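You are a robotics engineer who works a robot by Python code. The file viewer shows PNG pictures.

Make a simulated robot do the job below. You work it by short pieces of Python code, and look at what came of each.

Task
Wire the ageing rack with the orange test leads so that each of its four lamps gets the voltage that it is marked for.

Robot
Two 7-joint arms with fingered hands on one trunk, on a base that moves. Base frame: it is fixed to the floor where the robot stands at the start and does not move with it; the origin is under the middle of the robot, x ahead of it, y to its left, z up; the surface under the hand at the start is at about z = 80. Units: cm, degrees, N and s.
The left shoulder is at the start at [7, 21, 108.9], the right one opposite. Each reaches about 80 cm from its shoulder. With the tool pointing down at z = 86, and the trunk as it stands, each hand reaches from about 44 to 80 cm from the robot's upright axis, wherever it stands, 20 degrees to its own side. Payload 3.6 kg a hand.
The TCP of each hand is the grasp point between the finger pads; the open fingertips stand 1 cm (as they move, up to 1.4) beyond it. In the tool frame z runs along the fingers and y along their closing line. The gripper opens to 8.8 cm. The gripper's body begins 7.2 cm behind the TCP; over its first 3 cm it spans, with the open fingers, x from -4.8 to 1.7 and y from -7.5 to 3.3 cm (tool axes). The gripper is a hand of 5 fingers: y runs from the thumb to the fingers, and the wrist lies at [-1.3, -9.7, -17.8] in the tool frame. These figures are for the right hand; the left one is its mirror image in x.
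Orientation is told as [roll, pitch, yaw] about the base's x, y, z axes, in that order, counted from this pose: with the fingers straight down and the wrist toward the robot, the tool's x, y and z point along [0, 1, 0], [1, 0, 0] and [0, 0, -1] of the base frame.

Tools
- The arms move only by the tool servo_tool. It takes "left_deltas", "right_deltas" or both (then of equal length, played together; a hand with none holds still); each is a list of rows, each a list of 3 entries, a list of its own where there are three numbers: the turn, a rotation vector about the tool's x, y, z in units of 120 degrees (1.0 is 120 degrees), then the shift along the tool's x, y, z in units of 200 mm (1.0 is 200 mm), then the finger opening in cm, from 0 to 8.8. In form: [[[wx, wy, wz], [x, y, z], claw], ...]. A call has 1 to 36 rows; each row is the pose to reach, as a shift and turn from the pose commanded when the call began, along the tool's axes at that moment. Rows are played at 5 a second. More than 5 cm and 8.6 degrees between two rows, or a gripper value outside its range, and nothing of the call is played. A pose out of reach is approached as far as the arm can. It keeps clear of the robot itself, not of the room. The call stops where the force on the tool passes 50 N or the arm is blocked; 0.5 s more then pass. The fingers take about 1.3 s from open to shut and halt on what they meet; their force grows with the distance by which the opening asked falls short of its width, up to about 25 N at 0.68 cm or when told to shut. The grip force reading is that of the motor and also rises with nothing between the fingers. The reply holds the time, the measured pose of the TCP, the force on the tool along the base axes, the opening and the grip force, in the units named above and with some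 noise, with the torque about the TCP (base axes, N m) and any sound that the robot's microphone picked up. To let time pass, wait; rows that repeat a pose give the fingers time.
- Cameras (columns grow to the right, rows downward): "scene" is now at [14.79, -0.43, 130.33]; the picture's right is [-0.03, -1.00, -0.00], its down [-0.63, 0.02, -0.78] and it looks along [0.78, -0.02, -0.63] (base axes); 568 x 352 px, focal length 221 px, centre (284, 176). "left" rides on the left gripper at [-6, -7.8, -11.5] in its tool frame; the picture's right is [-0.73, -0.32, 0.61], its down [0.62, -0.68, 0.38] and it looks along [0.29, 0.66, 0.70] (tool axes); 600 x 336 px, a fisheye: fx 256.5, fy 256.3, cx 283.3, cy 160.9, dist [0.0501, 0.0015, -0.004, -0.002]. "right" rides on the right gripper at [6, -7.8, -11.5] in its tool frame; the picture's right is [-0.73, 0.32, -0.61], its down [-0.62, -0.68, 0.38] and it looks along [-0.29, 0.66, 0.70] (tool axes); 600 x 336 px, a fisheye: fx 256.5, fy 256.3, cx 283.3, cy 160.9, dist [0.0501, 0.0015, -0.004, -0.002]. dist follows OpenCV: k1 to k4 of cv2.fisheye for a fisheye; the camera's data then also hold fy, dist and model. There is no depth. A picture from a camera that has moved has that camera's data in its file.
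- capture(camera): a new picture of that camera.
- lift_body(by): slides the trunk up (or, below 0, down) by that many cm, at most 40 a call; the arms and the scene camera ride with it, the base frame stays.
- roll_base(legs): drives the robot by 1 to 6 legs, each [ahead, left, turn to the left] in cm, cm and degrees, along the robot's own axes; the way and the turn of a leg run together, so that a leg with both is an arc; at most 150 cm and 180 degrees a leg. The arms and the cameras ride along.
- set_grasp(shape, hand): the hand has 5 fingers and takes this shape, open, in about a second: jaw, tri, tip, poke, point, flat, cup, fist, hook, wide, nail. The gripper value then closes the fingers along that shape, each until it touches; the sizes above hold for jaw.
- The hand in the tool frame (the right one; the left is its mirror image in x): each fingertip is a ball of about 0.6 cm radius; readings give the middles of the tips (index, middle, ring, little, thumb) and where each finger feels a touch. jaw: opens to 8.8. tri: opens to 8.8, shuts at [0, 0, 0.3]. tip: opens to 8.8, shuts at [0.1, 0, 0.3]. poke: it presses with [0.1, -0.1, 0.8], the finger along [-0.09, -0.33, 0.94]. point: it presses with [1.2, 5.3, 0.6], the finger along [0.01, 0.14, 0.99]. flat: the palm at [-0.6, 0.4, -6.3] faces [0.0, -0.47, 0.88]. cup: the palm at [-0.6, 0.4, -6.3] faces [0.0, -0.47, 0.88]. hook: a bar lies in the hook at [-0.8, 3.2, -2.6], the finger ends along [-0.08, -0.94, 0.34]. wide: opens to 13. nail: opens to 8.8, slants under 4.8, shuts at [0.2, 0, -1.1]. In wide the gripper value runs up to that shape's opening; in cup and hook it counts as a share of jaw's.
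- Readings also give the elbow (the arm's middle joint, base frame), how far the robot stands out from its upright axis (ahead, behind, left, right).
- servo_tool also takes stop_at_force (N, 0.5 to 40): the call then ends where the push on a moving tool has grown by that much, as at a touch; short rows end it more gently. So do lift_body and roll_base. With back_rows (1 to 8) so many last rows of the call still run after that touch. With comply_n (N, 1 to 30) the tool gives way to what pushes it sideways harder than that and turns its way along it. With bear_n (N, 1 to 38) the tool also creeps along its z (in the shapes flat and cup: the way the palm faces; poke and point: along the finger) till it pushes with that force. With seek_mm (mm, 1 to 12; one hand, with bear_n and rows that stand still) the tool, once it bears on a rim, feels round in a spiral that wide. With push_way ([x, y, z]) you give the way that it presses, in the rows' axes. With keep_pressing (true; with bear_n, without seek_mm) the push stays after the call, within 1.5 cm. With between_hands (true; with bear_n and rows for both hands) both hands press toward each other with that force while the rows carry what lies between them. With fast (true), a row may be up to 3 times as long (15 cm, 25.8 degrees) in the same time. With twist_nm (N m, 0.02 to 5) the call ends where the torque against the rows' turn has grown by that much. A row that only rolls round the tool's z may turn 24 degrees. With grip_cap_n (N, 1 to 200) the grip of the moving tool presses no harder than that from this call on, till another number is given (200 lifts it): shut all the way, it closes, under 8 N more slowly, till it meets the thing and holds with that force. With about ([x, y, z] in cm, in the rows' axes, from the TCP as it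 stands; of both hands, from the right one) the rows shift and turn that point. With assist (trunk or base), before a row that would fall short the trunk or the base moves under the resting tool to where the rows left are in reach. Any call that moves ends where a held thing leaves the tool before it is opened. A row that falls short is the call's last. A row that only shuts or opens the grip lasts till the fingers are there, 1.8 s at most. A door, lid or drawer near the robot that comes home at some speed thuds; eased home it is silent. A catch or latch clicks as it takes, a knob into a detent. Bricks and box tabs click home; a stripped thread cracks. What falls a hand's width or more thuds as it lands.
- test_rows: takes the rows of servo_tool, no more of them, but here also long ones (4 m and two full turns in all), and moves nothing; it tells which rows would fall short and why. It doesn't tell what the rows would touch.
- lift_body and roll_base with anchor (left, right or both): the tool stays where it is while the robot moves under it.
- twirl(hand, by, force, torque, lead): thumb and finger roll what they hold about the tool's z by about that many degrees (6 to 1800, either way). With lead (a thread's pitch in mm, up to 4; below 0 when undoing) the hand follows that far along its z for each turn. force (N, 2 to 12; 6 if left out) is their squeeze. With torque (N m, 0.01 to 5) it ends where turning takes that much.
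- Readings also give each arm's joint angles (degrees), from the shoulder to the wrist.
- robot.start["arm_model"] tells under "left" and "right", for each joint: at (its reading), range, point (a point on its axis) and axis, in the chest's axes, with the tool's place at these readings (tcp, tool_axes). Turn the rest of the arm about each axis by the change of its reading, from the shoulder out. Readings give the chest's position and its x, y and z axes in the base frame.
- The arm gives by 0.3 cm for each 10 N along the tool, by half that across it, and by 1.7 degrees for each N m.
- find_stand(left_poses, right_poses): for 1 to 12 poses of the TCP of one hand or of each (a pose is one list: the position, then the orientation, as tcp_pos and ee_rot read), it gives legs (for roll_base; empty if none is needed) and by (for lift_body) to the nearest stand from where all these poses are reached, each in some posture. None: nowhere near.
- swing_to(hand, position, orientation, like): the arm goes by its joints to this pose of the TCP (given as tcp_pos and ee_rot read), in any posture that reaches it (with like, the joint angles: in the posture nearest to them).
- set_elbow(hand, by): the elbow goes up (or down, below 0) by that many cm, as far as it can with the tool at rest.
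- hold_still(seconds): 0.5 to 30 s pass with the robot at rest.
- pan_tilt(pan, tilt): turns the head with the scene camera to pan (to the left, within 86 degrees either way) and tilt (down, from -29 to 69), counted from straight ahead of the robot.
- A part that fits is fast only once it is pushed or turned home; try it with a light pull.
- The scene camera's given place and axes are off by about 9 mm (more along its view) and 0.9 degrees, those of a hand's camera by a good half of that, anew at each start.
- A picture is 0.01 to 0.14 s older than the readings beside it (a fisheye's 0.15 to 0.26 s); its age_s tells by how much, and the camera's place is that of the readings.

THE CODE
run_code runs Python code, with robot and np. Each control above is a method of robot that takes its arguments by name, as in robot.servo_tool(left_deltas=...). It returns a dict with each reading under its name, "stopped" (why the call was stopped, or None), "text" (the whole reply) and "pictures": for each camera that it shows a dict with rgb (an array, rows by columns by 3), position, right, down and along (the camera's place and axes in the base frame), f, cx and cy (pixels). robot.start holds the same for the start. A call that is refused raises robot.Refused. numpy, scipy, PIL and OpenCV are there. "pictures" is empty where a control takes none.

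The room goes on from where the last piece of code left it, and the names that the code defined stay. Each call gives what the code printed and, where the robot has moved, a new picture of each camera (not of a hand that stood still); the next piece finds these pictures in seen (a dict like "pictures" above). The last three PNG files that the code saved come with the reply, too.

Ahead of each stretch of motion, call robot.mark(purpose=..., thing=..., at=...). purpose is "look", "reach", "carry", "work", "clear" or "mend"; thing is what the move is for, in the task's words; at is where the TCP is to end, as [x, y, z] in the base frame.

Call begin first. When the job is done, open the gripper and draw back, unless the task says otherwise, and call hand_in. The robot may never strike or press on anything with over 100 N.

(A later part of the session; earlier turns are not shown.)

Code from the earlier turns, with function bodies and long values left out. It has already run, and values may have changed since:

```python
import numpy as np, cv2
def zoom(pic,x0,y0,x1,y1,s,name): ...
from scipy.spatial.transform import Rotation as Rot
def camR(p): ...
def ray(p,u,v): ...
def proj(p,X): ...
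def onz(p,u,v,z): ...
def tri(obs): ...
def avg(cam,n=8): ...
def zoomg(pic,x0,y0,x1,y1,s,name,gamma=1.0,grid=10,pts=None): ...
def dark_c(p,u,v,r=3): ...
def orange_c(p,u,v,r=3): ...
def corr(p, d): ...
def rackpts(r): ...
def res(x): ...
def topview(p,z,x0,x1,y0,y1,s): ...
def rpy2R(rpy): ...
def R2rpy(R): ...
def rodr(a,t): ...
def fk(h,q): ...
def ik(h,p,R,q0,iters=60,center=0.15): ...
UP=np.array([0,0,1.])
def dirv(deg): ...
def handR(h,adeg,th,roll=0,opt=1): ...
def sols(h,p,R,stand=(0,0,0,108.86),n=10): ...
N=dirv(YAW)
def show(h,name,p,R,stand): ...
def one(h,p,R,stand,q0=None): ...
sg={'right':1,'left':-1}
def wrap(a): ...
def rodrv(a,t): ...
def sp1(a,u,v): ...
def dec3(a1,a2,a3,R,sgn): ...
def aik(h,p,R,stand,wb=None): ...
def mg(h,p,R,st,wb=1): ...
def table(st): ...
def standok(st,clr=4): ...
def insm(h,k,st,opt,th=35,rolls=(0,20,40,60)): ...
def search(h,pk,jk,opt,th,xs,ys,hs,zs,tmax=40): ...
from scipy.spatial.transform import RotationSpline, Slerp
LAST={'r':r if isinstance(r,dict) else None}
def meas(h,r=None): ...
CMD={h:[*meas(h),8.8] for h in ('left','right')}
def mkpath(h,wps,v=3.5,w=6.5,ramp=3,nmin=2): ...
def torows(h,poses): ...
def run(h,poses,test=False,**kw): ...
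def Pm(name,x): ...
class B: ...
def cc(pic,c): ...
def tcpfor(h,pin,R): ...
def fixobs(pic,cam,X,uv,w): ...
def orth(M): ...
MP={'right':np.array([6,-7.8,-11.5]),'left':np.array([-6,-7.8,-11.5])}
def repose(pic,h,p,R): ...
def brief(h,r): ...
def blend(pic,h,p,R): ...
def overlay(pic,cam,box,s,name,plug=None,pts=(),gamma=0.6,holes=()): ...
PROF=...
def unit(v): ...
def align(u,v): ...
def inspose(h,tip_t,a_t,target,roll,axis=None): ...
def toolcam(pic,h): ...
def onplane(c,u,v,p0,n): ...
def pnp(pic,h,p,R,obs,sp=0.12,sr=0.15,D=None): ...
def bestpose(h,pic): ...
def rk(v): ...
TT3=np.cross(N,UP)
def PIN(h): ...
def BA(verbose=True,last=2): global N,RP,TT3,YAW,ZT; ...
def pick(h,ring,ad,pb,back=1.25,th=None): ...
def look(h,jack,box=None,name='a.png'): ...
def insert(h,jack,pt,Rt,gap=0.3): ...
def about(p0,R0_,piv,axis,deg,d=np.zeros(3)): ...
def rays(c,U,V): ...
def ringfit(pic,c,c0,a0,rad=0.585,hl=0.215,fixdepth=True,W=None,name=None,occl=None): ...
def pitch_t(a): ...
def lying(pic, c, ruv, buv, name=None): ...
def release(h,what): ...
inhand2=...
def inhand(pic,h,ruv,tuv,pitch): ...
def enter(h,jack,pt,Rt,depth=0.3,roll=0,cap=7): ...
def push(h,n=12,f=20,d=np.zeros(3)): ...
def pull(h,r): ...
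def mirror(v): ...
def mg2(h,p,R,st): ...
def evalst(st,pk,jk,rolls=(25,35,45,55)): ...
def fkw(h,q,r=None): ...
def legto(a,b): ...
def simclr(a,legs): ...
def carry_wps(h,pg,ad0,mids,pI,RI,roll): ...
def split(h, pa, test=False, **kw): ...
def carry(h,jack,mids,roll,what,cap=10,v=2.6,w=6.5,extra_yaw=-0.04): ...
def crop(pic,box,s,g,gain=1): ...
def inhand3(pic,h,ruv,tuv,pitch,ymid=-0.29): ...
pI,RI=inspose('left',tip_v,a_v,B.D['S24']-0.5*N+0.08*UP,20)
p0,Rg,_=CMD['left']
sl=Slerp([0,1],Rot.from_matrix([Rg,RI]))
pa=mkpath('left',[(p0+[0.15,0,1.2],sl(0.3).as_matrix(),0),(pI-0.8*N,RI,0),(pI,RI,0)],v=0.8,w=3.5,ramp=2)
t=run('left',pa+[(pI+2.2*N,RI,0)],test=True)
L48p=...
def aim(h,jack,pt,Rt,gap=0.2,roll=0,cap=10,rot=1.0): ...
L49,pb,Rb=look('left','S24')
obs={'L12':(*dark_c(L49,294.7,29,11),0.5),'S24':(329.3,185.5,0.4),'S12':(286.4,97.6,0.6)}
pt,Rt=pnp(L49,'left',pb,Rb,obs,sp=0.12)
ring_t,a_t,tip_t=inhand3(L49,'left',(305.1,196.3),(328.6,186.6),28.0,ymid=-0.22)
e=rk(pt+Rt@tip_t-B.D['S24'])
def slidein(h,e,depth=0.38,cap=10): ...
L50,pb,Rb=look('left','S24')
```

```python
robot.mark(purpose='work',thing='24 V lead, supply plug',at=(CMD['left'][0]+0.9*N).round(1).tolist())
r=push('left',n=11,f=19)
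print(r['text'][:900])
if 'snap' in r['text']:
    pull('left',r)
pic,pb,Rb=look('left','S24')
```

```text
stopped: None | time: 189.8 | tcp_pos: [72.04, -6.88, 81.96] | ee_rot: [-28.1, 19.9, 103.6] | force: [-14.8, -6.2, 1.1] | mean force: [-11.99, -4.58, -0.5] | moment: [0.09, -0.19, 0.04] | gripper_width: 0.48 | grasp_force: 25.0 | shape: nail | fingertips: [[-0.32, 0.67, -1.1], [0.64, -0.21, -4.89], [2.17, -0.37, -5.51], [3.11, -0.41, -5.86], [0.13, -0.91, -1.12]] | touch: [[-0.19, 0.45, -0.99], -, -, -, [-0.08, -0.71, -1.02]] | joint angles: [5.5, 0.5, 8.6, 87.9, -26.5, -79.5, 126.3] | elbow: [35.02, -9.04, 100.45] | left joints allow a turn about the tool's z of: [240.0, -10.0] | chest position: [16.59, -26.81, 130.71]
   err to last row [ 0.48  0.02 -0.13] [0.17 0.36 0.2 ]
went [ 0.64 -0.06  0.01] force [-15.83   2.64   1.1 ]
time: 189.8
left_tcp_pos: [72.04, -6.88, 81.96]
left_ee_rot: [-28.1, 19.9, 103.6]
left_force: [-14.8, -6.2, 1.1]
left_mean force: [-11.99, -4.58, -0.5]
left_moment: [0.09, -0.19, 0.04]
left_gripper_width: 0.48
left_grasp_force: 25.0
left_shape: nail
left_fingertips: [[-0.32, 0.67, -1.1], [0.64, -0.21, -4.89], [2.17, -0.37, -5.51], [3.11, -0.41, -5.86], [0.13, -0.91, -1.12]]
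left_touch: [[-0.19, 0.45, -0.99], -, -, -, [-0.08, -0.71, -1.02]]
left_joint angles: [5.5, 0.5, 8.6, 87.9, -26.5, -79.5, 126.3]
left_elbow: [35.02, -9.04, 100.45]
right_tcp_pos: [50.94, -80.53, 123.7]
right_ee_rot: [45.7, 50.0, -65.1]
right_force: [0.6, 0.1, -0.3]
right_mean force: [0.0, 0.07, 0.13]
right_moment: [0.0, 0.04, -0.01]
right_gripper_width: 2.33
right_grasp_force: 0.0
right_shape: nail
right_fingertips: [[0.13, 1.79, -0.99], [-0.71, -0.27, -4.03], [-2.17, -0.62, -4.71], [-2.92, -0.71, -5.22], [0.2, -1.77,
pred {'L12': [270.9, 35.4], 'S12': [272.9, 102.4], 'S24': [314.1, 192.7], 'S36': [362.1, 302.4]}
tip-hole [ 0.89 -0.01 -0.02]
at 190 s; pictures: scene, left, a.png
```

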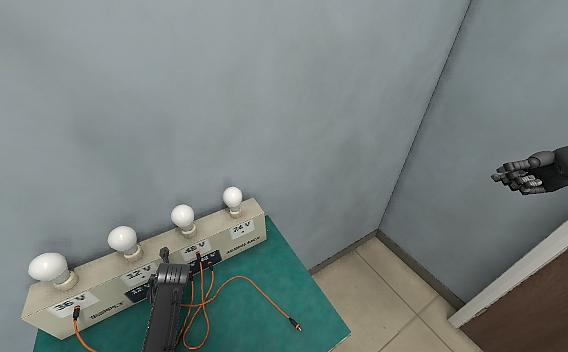

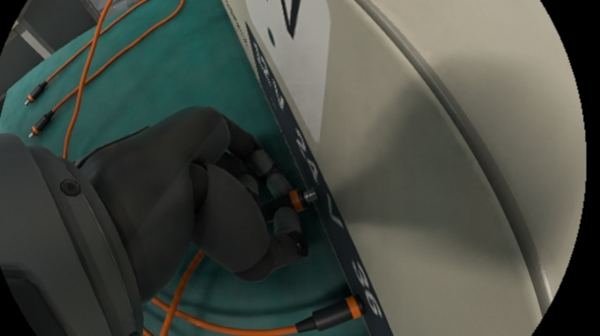

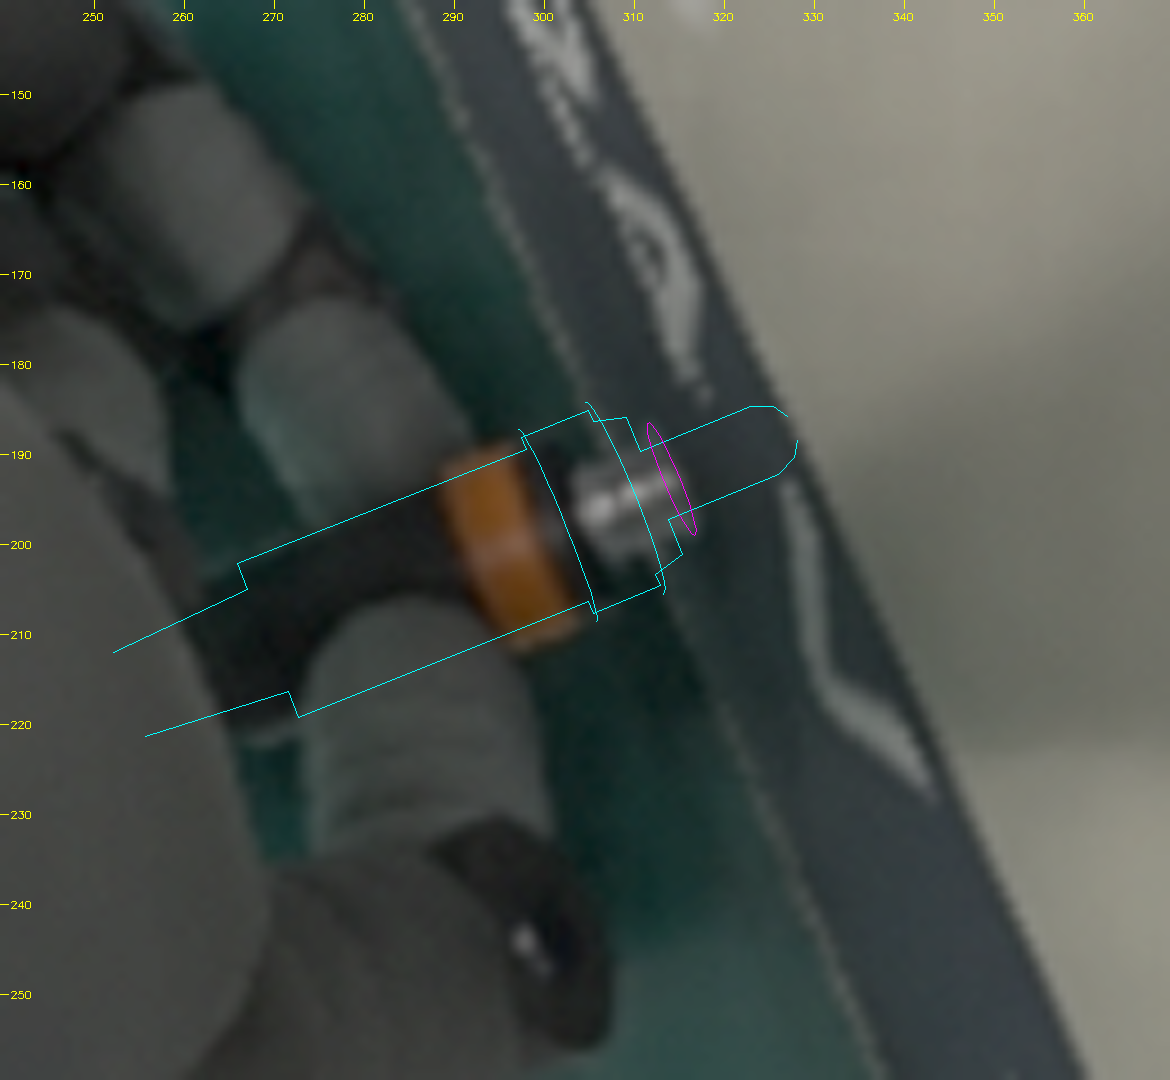

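```python
print(r['text'][-400:])
r=push('left',n=10,f=21)
print('snap' in r['text'], r['text'][-200:])
if 'snap' in r['text']:
    pull('left',r)
pic,pb,Rb=look('left','S24')
```

```text
6.3, 77.2, -95.2]
right_elbow: [12.98, -79.17, 131.47]
left joints allow a turn about the tool's z of: [240.0, -10.0]
trunk travel left (down, up): [-84.3, 9.7]
robot x, y, heading: [16.72, -26.67, -15.9]
stands out: [50.7, 26.7, 38.1, 59.2]
chest position: [16.59, -26.81, 130.71]
chest axes: [[0.9618, -0.2738, 0.0005], [0.2738, 0.9618, 0.003], [-0.0013, -0.0027, 1.0]]
head pan, tilt: [-1.7, 39.0]
stopped: None | time: 192.0 | tcp_pos: [72.37, -6.67, 81.91] | ee_rot: [-27.9, 20.0, 103.7] | force: [-17.2, -4.0, -0.1] | mean force: [-16.32, -5.49, -0.02] | moment: [0.01, -0.14, 0.06] | gripper_width: 0.49 | grasp_force: 25.0 | shape: nail | fingertips: [[-0.32, 0.67, -1.1], [0.74, -0.01, -4.98], [2.17, -0.37, -5.51], [3.11, -0.41, -5.86], [0.39, -1.04, -1.28]] | touch: [[-0.19, 0.38, -0.94], -, -, -, [0.23, -0.59, -1.17]] | joint angles: [6.2, 0.7, 8.8, 87.0, -26.5, -79.4, 126.2] | elbow: [35.44, -9.14, 100.93] | left joints allow a turn about the tool's z of: [240.0, -10.0] | chest position: [16.53, -26.65, 130.78]
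   err to last row [ 0.33  0.21 -0.05] [-0.14  0.16  0.03]
went [ 0.37 -0.13 -0.05] force [-17.66  -0.05  -0.1 ]
False 15.9]
stands out: [51.1, 26.7, 38.3, 59.2]
chest position: [16.53, -26.65, 130.78]
chest axes: [[0.9618, -0.2737, 0.001], [0.2737, 0.9618, 0.003], [-0.0018, -0.0026, 1.0]]
head pan, tilt: [-1.7, 39.0]
pred {'L12': [262.3, 40.7], 'S12': [268.4, 105.8], 'S24': [308.9, 197.4], 'S36': [356.5, 307.7]}
tip-hole [ 1.26 -0.14 -0.04]
at 192 s; pictures: scene, left, a.png
```

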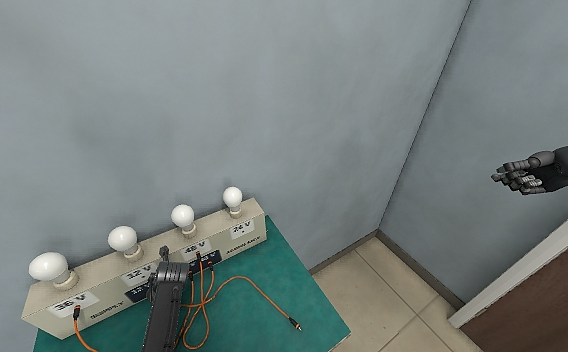

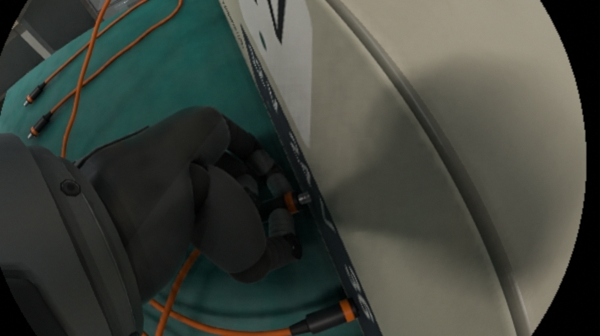

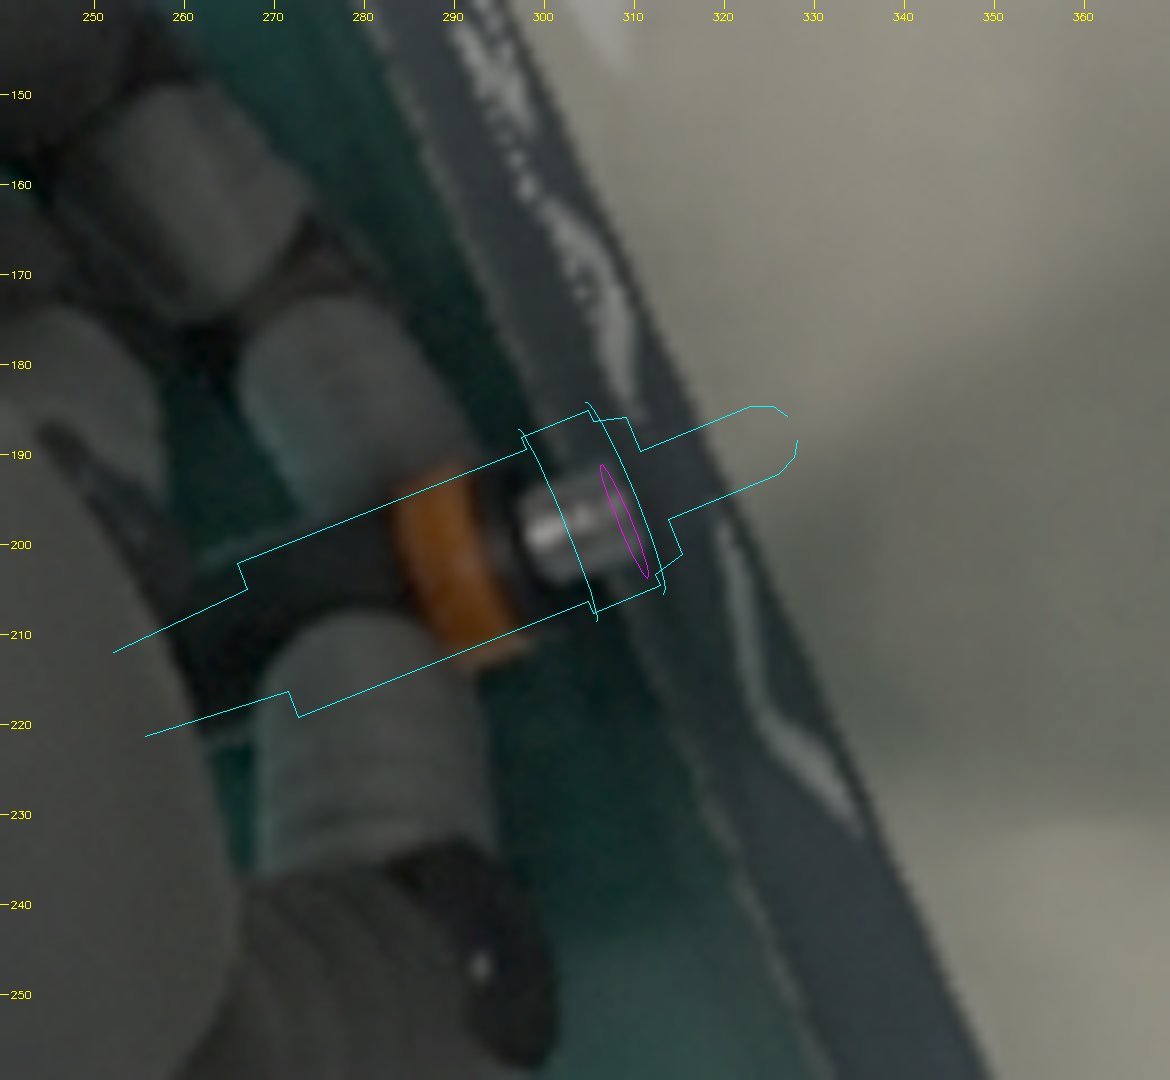

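```python
pic=avg('left',6)
zoomg(pic,255,165,335,245,14,'a.png',0.55)
pb,Rb=bestpose('left',pic)
c=cc(repose(pic,'left',pb,Rb),'L')
print('cam',rk(np.array(repose(pic,'left',pb,Rb)['position'])-B.D['S24']))
print('nominal axis',rk(Rb@a_t), 'tool axes',[rk(Rb[:,i]).round(2) for i in range(3)])
```

```text
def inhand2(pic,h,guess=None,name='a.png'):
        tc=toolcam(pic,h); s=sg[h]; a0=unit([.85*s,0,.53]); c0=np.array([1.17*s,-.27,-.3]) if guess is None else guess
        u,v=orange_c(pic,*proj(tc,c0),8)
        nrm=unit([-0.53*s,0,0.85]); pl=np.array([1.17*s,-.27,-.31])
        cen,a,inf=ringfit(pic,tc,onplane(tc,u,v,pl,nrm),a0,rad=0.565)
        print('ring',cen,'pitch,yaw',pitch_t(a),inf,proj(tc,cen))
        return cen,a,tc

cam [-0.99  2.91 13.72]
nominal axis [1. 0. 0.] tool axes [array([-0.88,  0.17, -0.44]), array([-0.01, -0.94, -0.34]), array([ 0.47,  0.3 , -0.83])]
at 192 s; pictures: a.png
```

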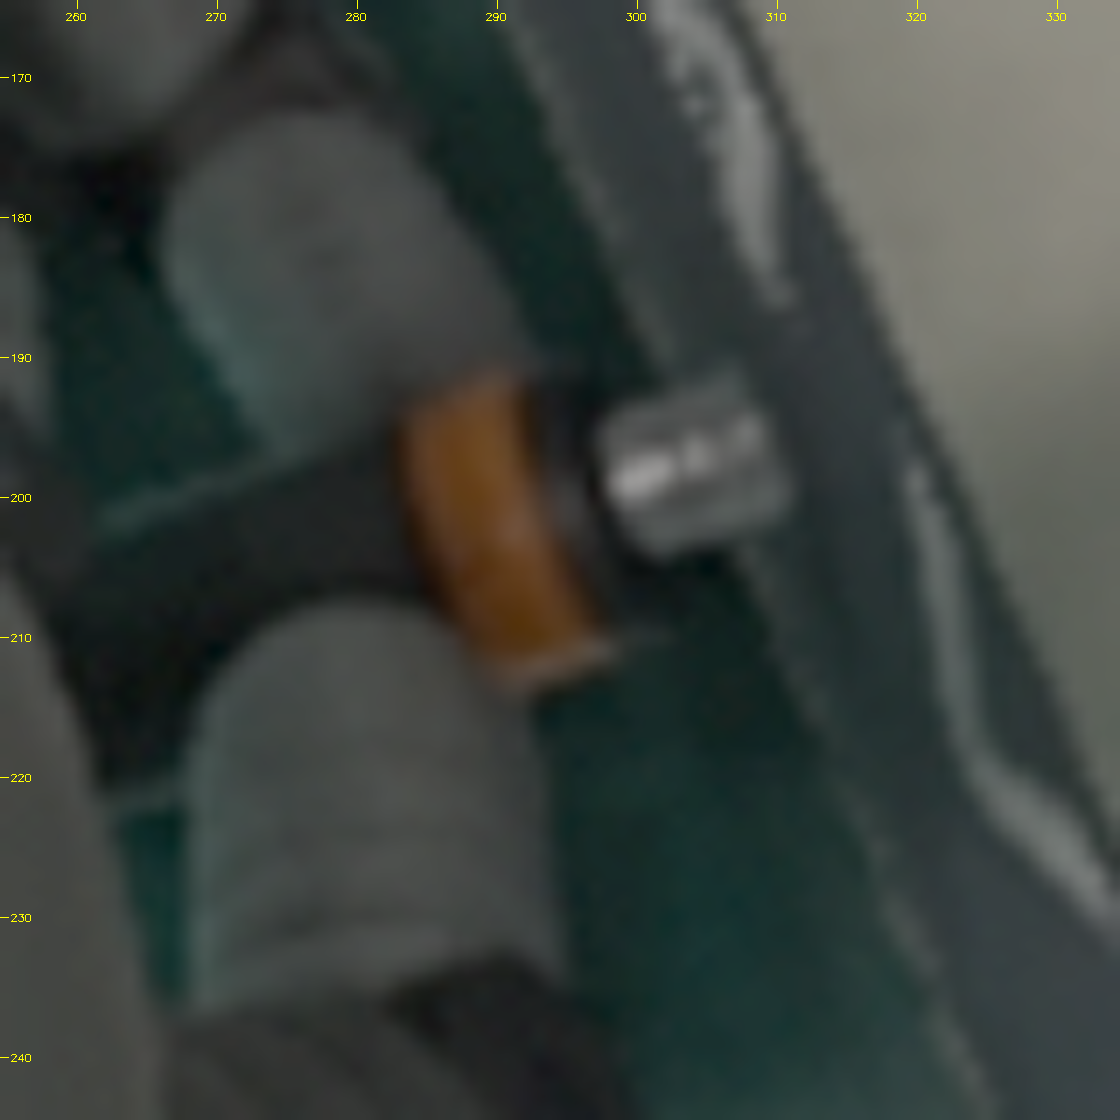

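```python
tc=toolcam(pic,'left')
g=ring_t-0.95*a_t
cen,a,tc=inhand2(pic,'left',guess=g)
print('axis in rack',rk(Rb@a), 'ring-hole',rk(pb+Rb@cen-B.D['S24']))
print('cmd-meas',rk(CMD['left'][0]-meas('left')[0]))
r=LAST['r']
for i in (0,4): print(rk(pb+Rb@np.array(r['left_fingertips'][i])-B.D['S24']), rk(pb+Rb@np.array(r['left_touch'][i])-B.D['S24']))
```

```text
ring [-0.35 -0.1  -0.79] pitch,yaw (np.float64(22.3), np.float64(-7.5)) {'r': np.float64(0.578), 'hl': np.float64(0.2), 'blur': np.float64(1.25), 'rms': 0.8} [290.86 202.33]
axis in rack [0.99 0.08 0.14] ring-hole [-0.99 -0.18 -0.29]
cmd-meas [0. 0. 0.]
[-1.17 -1.   -0.31] [-1.21 -0.65 -0.4 ]
[-1.87  0.67  0.11] [-1.68  0.26 -0.06]
at 192 s; pictures: none, as the robot has not moved
```

```python
robot.mark(purpose='work',thing='24 V lead, supply plug',at=(CMD['left'][0]+0.3*UP).round(1).tolist())
p0,R0_,_=CMD['left']
d=-0.25*N+0.3*UP+0.12*TT3
r=run('left',[(p0+d*u,R0_,0) for u in (0.33,0.66,1,1,1)],grip_cap_n=25)
print('force',rk(np.array(r['left_mean force'])))
pic=avg('left',5); pb,Rb=bestpose('left',pic)
cen,a,tc=inhand2(pic,'left',guess=cen)
print('axis in rack',rk(Rb@a), 'ring-hole',rk(pb+Rb@cen-B.D['S24']))
zoomg(pic,255,165,335,245,14,'a.png',0.55)
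for i in (0,4): print(rk(pb+Rb@np.array(r['left_fingertips'][i])-B.D['S24']))
```

```text
stopped: None | time: 193.1 | tcp_pos: [72.43, -6.88, 82.01] | ee_rot: [-27.8, 20.0, 103.7] | force: [-15.5, -0.9, -5.3] | mean force: [-14.91, -1.3, -4.43] | moment: [-0.07, -0.1, 0.07] | gripper_width: 0.39 | grasp_force: 24.7 | shape: nail | fingertips: [[-0.33, 0.7, -0.93], [0.74, -0.01, -4.98], [2.17, -0.37, -5.51], [3.11, -0.41, -5.86], [0.37, -0.91, -1.34]] | touch: [[-0.19, 0.41, -0.89], -, -, -, [0.19, -0.58, -1.03]] | joint angles: [6.1, 0.5, 8.8, 87.7, -26.6, -79.9, 125.9] | elbow: [35.1, -8.95, 100.53] | left joints allow a turn about the tool's z of: [120.0, -10.0] | chest position: [16.59, -26.6, 130.85]
   err to last row [ 0.28 -0.04 -0.2 ] [-0.02  0.09 -0.03]
force [-14.81  -2.15  -4.43]
ring [-0.33 -0.05 -0.79] pitch,yaw (np.float64(27.0), np.float64(-7.7)) {'r': np.float64(0.624), 'hl': np.float64(0.199), 'blur': np.float64(1.28), 'rms': 0.8} [290.27 201.78]
axis in rack [0.99 0.11 0.06] ring-hole [-1.05 -0.12 -0.11]
[-1.13 -0.87 -0.25]
[-1.93  0.64  0.33]
at 193 s; pictures: scene, a.png
```

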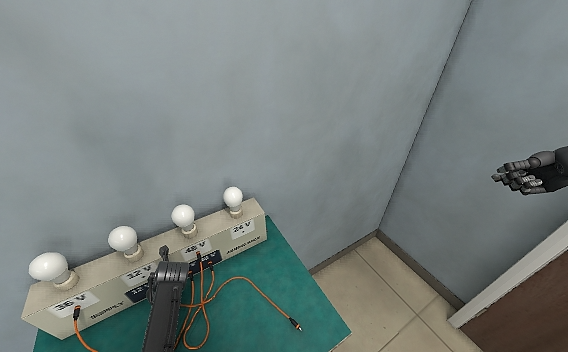

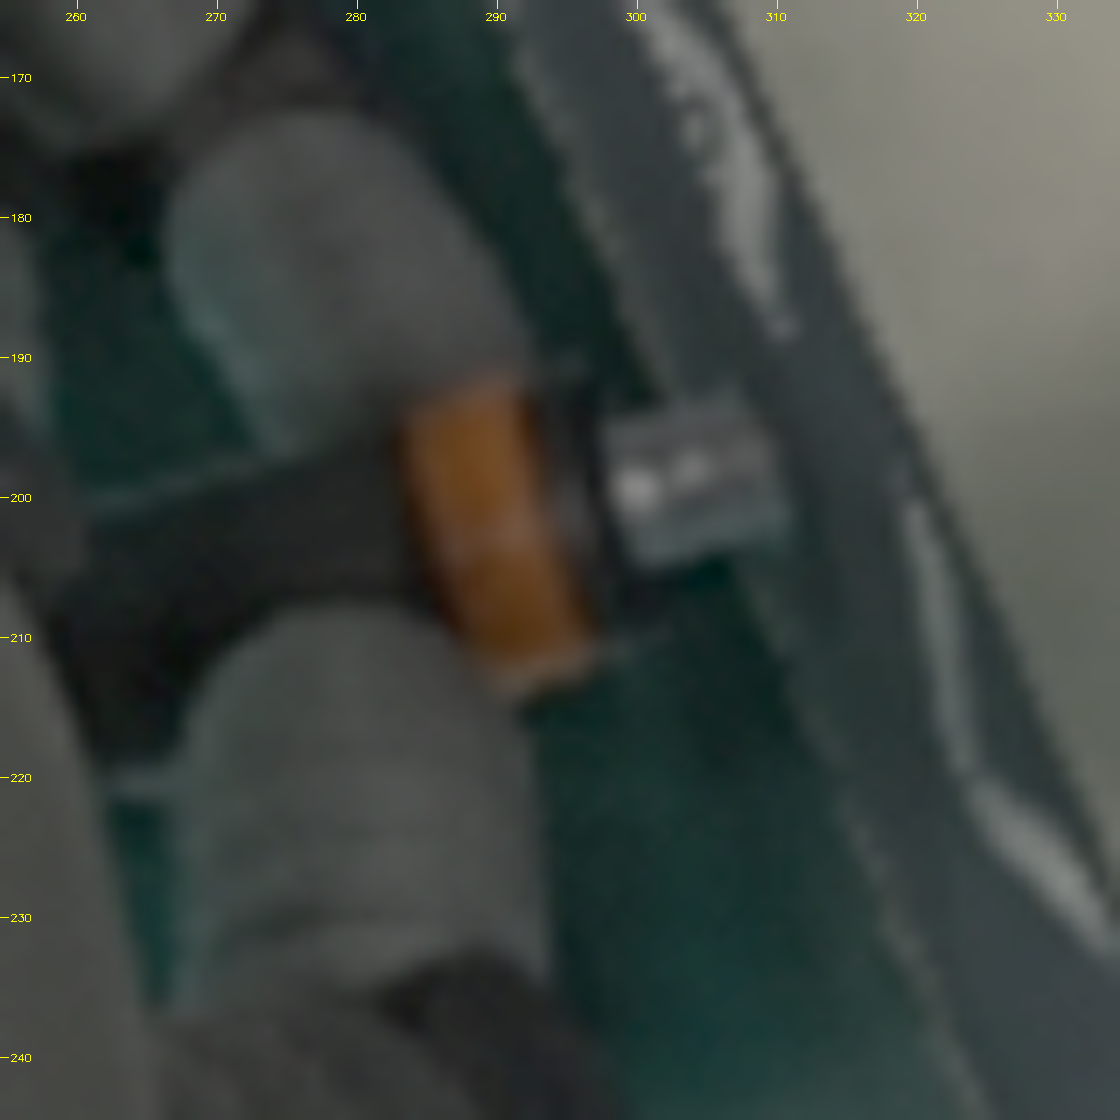

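```python
c_=robot.capture(camera='left'); print([k for k in c_.keys()])
```

```text
['stopped', 'text', 'taken', 'pictures']
at 193 s; pictures: none, as the robot has not moved
```

```python
def wrench(h,jack,rs):
    F=np.mean([r.get(h+'_mean force',r[h+'_force']) for r in rs],0); M=np.mean([r[h+'_moment'] for r in rs],0); p=np.mean([r[h+'_tcp_pos'] for r in rs],0)
    Mm=M+np.cross((p-B.D[jack])/100,F)
    print('F',rk(F),'M at mouth (about in,right,up)',(rk(Mm*100)).round(1),'Ncm'); return F,Mm
rs=[robot.hold_still(seconds=0.5) for i in range(4)]
for r_ in rs: print(r_['left_moment'],r_['left_force'],r_['left_tcp_pos'],r_['left_fingertips'][0],r_['left_fingertips'][4])
wrench('left','S24',rs); LAST['r']=rs[-1]
```

```text
[-0.04, -0.08, 0.07] [-15.3, -1.7, -3.9] [72.43, -6.88, 82.02] [-0.33, 0.7, -0.93] [0.37, -0.91, -1.34]
[-0.01, -0.08, 0.11] [-15.1, -0.2, -4.5] [72.43, -6.88, 82.02] [-0.33, 0.7, -0.93] [0.37, -0.91, -1.34]
[-0.03, -0.12, 0.08] [-14.6, -0.2, -4.6] [72.43, -6.88, 82.03] [-0.33, 0.7, -0.93] [0.37, -0.91, -1.34]
[-0.04, -0.08, 0.08] [-14.7, -0.2, -4.8] [72.43, -6.88, 82.03] [-0.33, 0.7, -0.93] [0.37, -0.91, -1.34]
F [-14.17  -2.92  -4.46] M at mouth (about in,right,up) [-1.2 -2.7  3.5] Ncm
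at 195 s; pictures: scene
```

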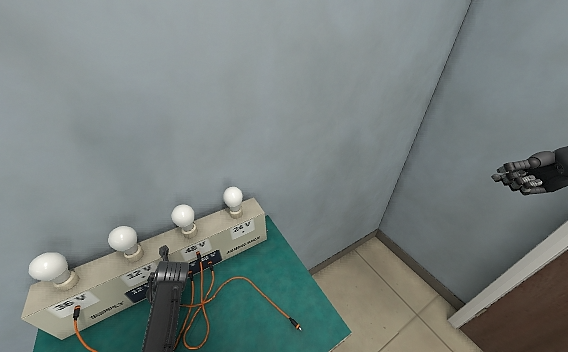

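```python
h='left'
p0,R0_,_=CMD[h]
piv=B.D['S24']-0.2*N
poses=[]
for u in [0.2,0.4,0.6,0.8,1,1,1,1,1,1,1,1]:
    dR=rodr(UP,np.radians(6*u)); poses.append((piv+dR@(p0-piv),dR@R0_,0))
print(rk(poses[-1][0]-p0))
t=run(h,poses+[(poses[-1][0]+1.2*N,poses[-1][1],0)],test=True)
if 'short' not in t['text']:
    ps=meas(h)[0]
    r=run(h,poses,bear_n=23,push_way=(R0_.T@N).tolist(),grip_cap_n=25)
    print('went',rk(meas(h)[0]-ps),'snap' in r['text']); wrench(h,'S24',[r])
    if 'snap' in r['text']: pull(h,r)
    pic=avg('left',4); pb,Rb=bestpose('left',pic)
    zoomg(pic,255,165,335,245,14,'a.png',0.55)
    cen,a,tc=inhand2(pic,'left',guess=cen)
    print('axis in rack',rk(Rb@a), 'ring-hole',rk(pb+Rb@cen-B.D['S24']))
    for i in (0,4): print(rk(pb+Rb@np.array(LAST['r']['left_fingertips'][i])-B.D['S24']))
```

```text
[0.01 0.1  0.  ]
13 rows: every row is in reach
left fingertips at the last pose, as now bent (base frame): [[73.6, -5.7, 83.0], [70.9, -6.4, 86.1], [69.6, -7.2, 86.0], [68.6, -7.6, 85.9], [73.4, -7.4, 83.5]]
stopped: None | time: 197.8 | tcp_pos: [72.96, -6.67, 82.19] | ee_rot: [-27.9, 20.0, 109.7] | force: [-19.8, -2.0, -3.2] | mean force: [-19.39, -1.19, -2.38] | moment: [0.02, -0.13, 0.09] | gripper_width: 0.39 | grasp_force: 25.1 | shape: nail | fingertips: [[-0.22, 0.77, -1.09], [0.74, -0.01, -4.98], [2.17, -0.37, -5.51], [3.11, -0.41, -5.86], [0.48, -0.94, -1.38]] | touch: [[-0.09, 0.5, -0.99], -, -, -, [0.35, -0.5, -1.13]] | joint angles: [9.0, -0.9, 9.9, 84.3, -29.8, -81.4, 130.9] | elbow: [36.53, -10.38, 100.81] | left joints allow a turn about the tool's z of: [240.0, -10.0] | chest position: [16.47, -26.65, 130.82]
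   err to last row [ 0.77  0.27 -0.02] [-0.  0.  0.]
went [ 0.56 -0.08  0.16] False
F [-19.15  -3.29  -2.38] M at mouth (about in,right,up) [ 2.  -2.9  6.3] Ncm
ring [-0.09  0.06 -0.92] pitch,yaw (np.float64(16.9), np.float64(-13.3)) {'r': np.float64(0.592), 'hl': np.float64(0.198), 'blur': np.float64(1.28), 'rms': 1.2} [285.05 202.08]
axis in rack [0.97 0.05 0.25] ring-hole [-0.73 -0.17 -0.08]
[-0.78 -0.91 -0.13]
[-1.35  0.79  0.39]
at 198 s; pictures: scene, left, a.png
```

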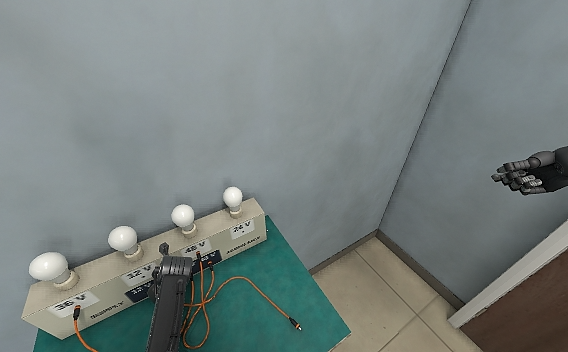

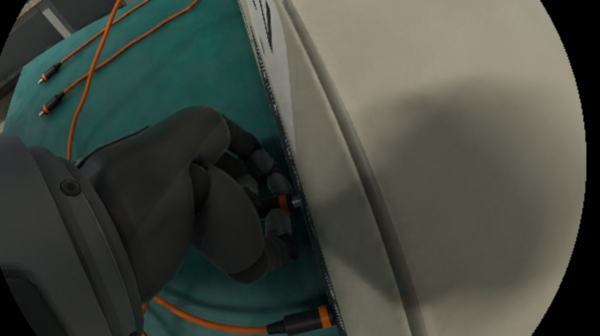

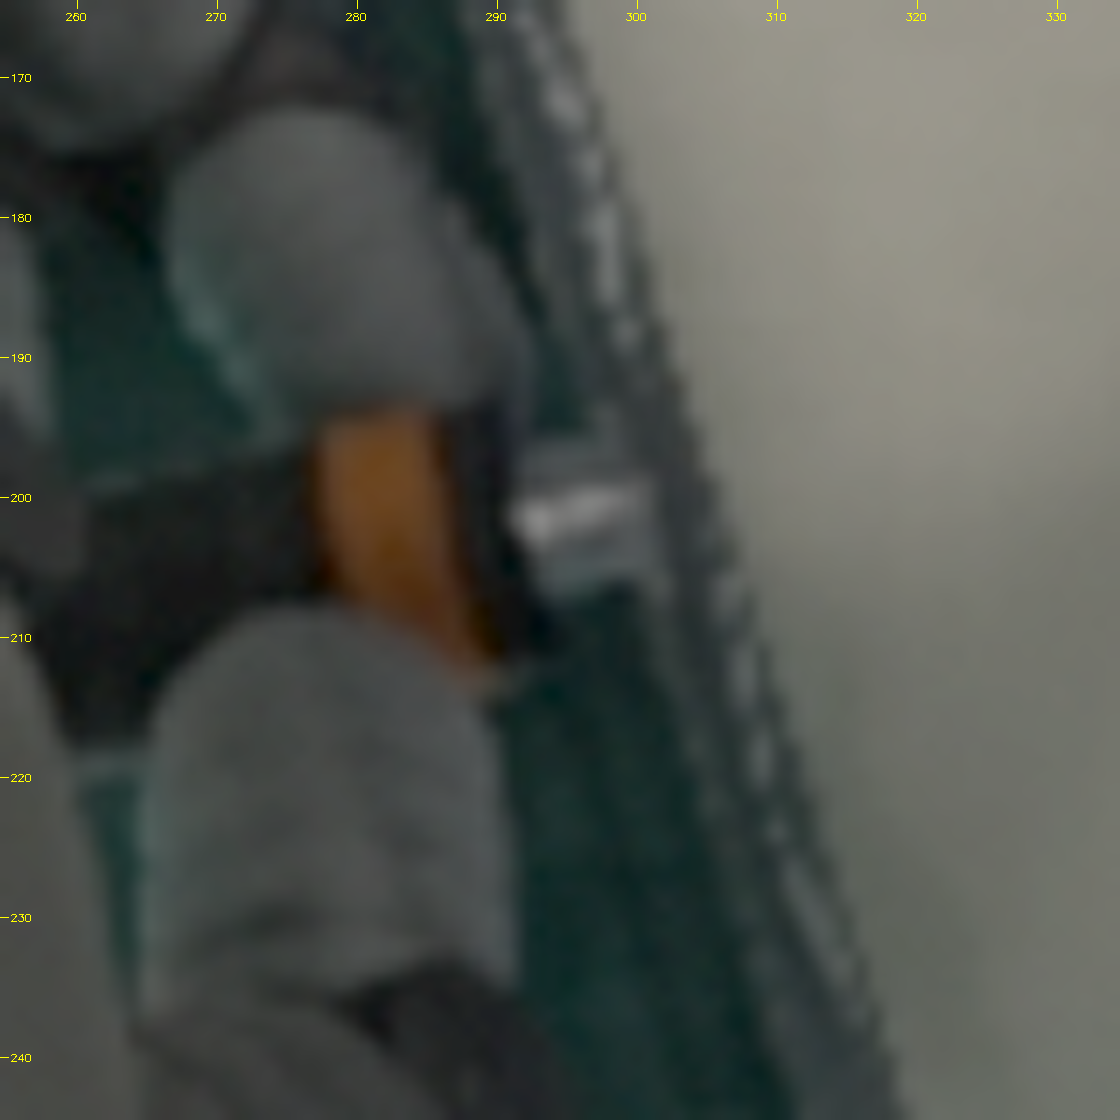

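```python
p0,R0_,_=CMD[h]
d=0.22*TT3+0.08*UP
r=run(h,[(p0+d*u,R0_,0) for u in (0.25,0.5,0.75,1,1,1,1)],grip_cap_n=25)
print('snap' in r['text']); wrench(h,'S24',[r])
pic=avg('left',4); pb,Rb=bestpose('left',pic)
zoomg(pic,255,165,335,245,14,'a.png',0.55)
for i in (0,4): print(rk(pb+Rb@np.array(r['left_fingertips'][i])-B.D['S24']),rk(pb+Rb@np.array(r['left_touch'][i])-B.D['S24']))
print(PROF)
```

```text
stopped: None | time: 199.3 | tcp_pos: [73.04, -6.64, 82.18] | ee_rot: [-28.1, 19.9, 109.7] | force: [-18.4, 1.0, -3.0] | mean force: [-18.9, 0.19, -2.85] | moment: [-0.03, -0.13, 0.07] | gripper_width: 0.39 | grasp_force: 25.2 | shape: nail | fingertips: [[-0.3, 0.77, -1.05], [0.74, -0.01, -4.98], [2.17, -0.37, -5.51], [3.11, -0.41, -5.86], [0.48, -0.94, -1.38]] | touch: [[-0.05, 0.49, -1.01], -, -, -, [0.44, -0.48, -1.14]] | joint angles: [9.4, -1.8, 10.9, 84.2, -30.8, -81.1, 130.2] | elbow: [36.55, -10.63, 101.01] | left joints allow a turn about the tool's z of: [130.0, -10.0] | chest position: [16.3, -26.52, 130.68]
   err to last row [ 0.03  0.24 -0.09] [ 0.16 -0.14  0.07]
False
F [-18.35  -4.52  -2.85] M at mouth (about in,right,up) [-1.7 -3.6  4.5] Ncm
[-0.63 -0.83 -0.15] [-0.8 -0.5 -0.2]
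[-1.29  0.88  0.37] [-1.18  0.5   0.03]
[(1.34, 0.08), (1.28, 0.17), (1.15, 0.225), (0.42, 0.225), (0.42, 0.45), (0.22, 0.5), (0.22, 0.575), (-0.22, 0.575), (-0.22, 0.5), (-2.1, 0.5), (-2.1, 0.33), (-3.0, 0.27)]
at 199 s; pictures: scene, a.png
```

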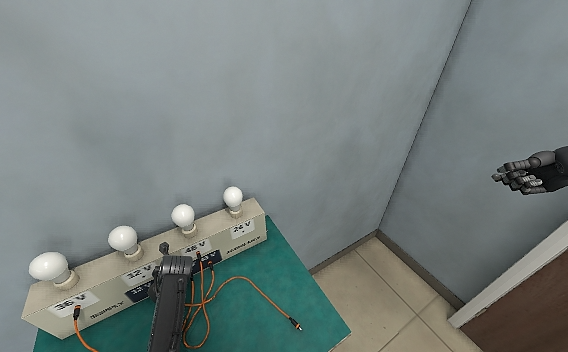

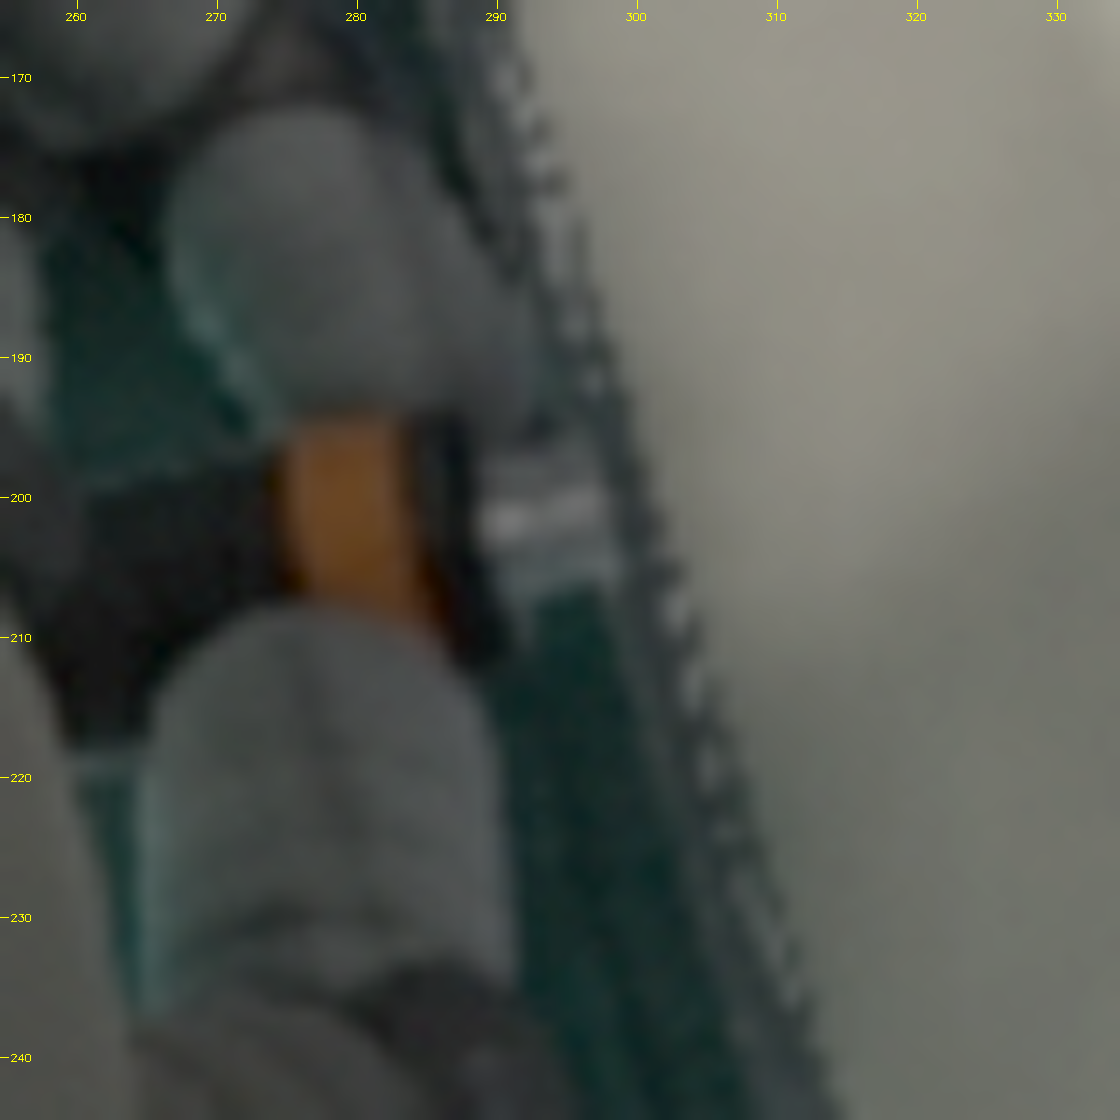

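```python
p0,R0_,_=CMD[h]
robot.mark(purpose='mend',thing='24 V lead, supply plug',at=(p0-0.7*N).round(1).tolist())
d=-0.65*N-0.1*TT3-0.05*UP
r=run(h,[(p0+d*u,R0_,0) for u in (0.33,0.66,1,1)],grip_cap_n=25)
wrench(h,'S24',[r])
p0,R0_,_=CMD[h]
r=run(h,[(p0,R0_,0)]*4,grip_cap_n=4)
wrench(h,'S24',[r])
pic=avg('left',4); pb,Rb=bestpose('left',pic)
zoomg(pic,255,165,335,245,14,'a.png',0.55)
for i in (0,4): print(rk(pb+Rb@np.array(r['left_fingertips'][i])-B.D['S24']))
```

```text
stopped: None | time: 200.2 | tcp_pos: [72.98, -6.71, 82.08] | ee_rot: [-28.1, 20.0, 109.7] | force: [-7.6, 3.1, -2.1] | moment: [-0.02, -0.04, 0.05] | gripper_width: 0.35 | grasp_force: 25.3 | shape: nail | fingertips: [[-0.35, 0.73, -0.97], [0.74, -0.01, -4.98], [2.17, -0.37, -5.51], [3.11, -0.41, -5.86], [0.39, -0.9, -1.27]] | touch: [[-0.36, 0.53, -0.98], -, -, -, [0.17, -0.56, -1.12]] | joint angles: [8.7, -2.1, 10.8, 85.2, -31.0, -81.2, 130.1] | elbow: [36.36, -10.53, 100.75] | left joints allow a turn about the tool's z of: [130.0, -10.0] | chest position: [16.7, -26.55, 130.64]
   err to last row [ 0.63  0.23 -0.14] [ 0.06 -0.18  0.07]
F [-6.69 -4.76 -2.1 ] M at mouth (about in,right,up) [ 2.1 -2.5  2.7] Ncm
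stopped: None | time: 201.6 | tcp_pos: [72.92, -6.9, 82.2] | ee_rot: [-28.2, 19.8, 109.5] | force: [-4.1, 2.6, -0.7] | mean force: [-5.98, 2.7, -0.25] | moment: [0.01, -0.04, 0.05] | gripper_width: 0.69 | grasp_force: 4.1 | shape: nail | fingertips: [[-0.3, 0.89, -0.98], [0.69, -0.26, -4.87], [2.16, -0.37, -5.48], [3.01, -0.47, -5.85], [0.13, -0.97, -1.26]] | touch: [[-0.25, 0.55, -0.91], -, -, -, [0.08, -0.65, -1.24]] | joint angles: [8.7, -2.2, 10.7, 85.4, -31.0, -81.3, 130.0] | elbow: [36.36, -10.53, 100.75] | left joints allow a turn about the tool's z of: [130.0, -10.0] | chest position: [16.71, -26.6, 130.64]
   err to last row [ 0.57  0.04 -0.02] [ 0.28 -0.2  -0.1 ]
F [-5.2  -4.   -0.25] M at mouth (about in,right,up) [ 3.6 -0.3  1.8] Ncm
[-0.93 -0.86 -0.22]
[-1.25  0.92  0.45]
at 202 s; pictures: scene, left, a.png
```

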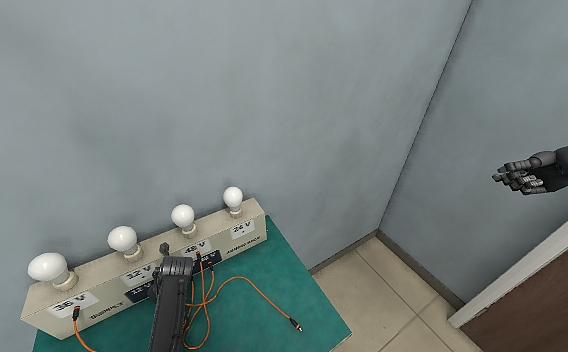

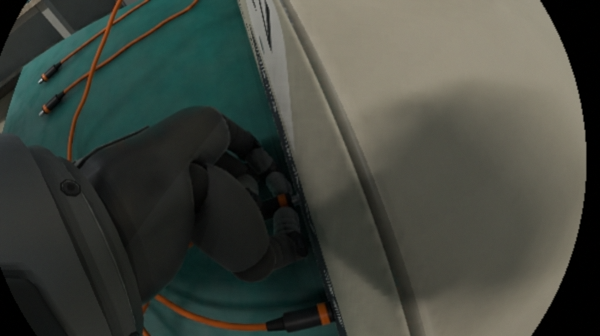

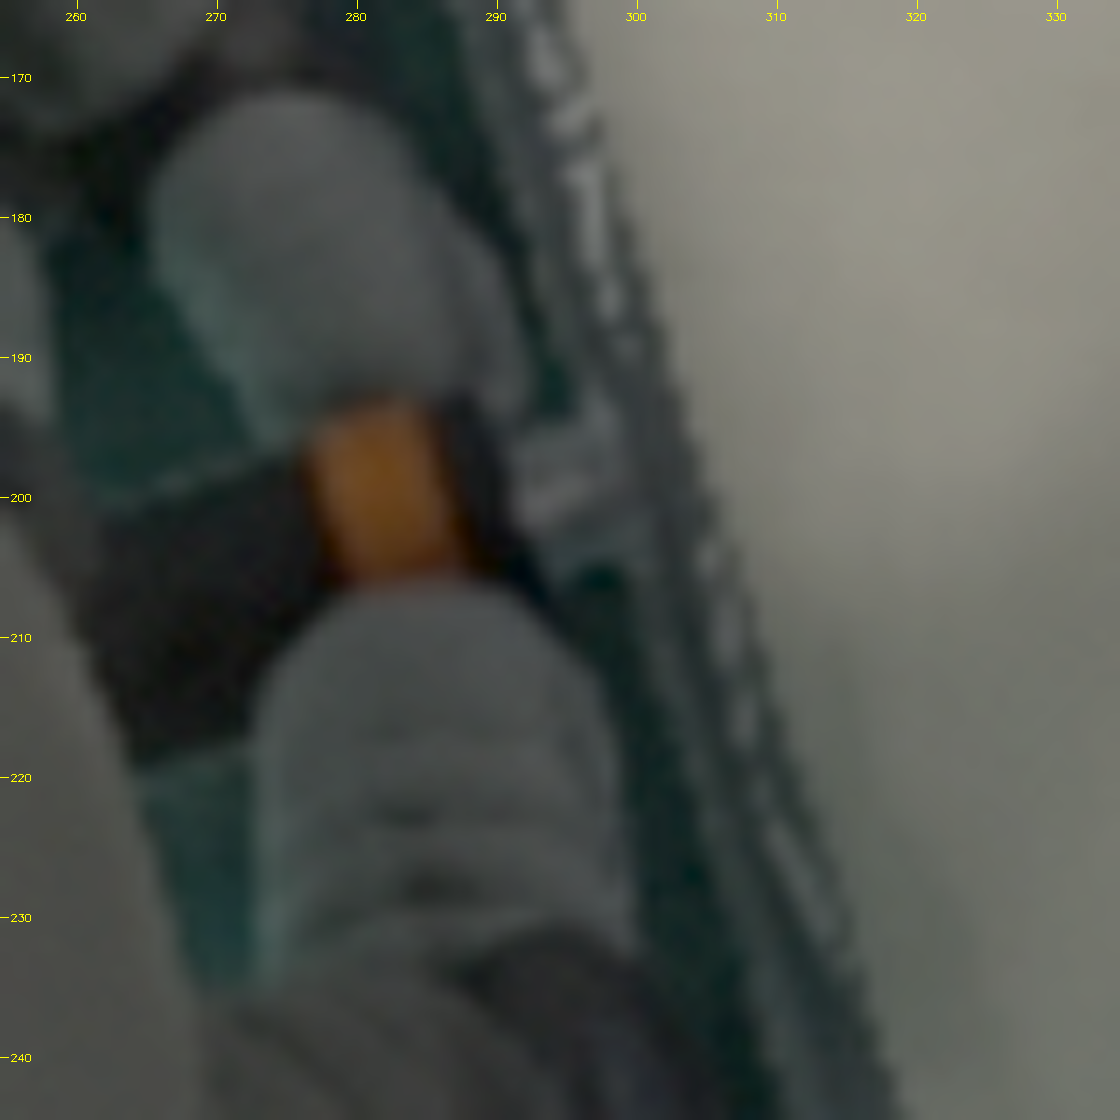

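```python
p0,R0_,_=CMD[h]
d=-0.85*N-0.1*TT3
r=run(h,[(p0+d*u,R0_,0) for u in (0.25,0.5,0.75,1,1,1)],grip_cap_n=2)
wrench(h,'S24',[r])
pic=avg('left',4); pb,Rb=bestpose('left',pic)
zoomg(pic,255,165,335,245,14,'a.png',0.55)
pm,Rm=meas(h)
for i in (0,4): print(rk(pm+Rm@np.array(r['left_fingertips'][i])-B.D['S24']))
```

```text
stopped: None | time: 203.0 | tcp_pos: [72.38, -6.95, 82.17] | ee_rot: [-28.3, 19.8, 109.4] | force: [2.7, 1.8, 0.6] | mean force: [2.37, 1.9, 0.39] | moment: [-0.01, 0.04, -0.02] | gripper_width: 0.68 | grasp_force: 2.3 | shape: nail | fingertips: [[-0.3, 0.89, -0.98], [0.71, -0.32, -4.39], [2.09, -0.48, -5.01], [3.0, -0.57, -5.57], [-0.08, -1.14, -1.12]] | touch: [[-0.24, 0.54, -0.86], -, -, -, [-0.06, -0.58, -1.12]] | joint angles: [7.7, -3.4, 11.5, 87.1, -32.0, -81.0, 129.0] | elbow: [35.5, -11.38, 100.49] | left joints allow a turn about the tool's z of: [240.0, 0.0] | chest position: [16.87, -26.59, 130.71]
   err to last row [ 0.88  0.08 -0.05] [ 0.31 -0.29 -0.16]
F [ 2.74 -1.31  0.39] M at mouth (about in,right,up) [ 1.  -2.  -2.6] Ncm
[-1.27 -0.92 -0.25]
[-1.33  1.    0.46]
at 203 s; pictures: scene, left, a.png
```

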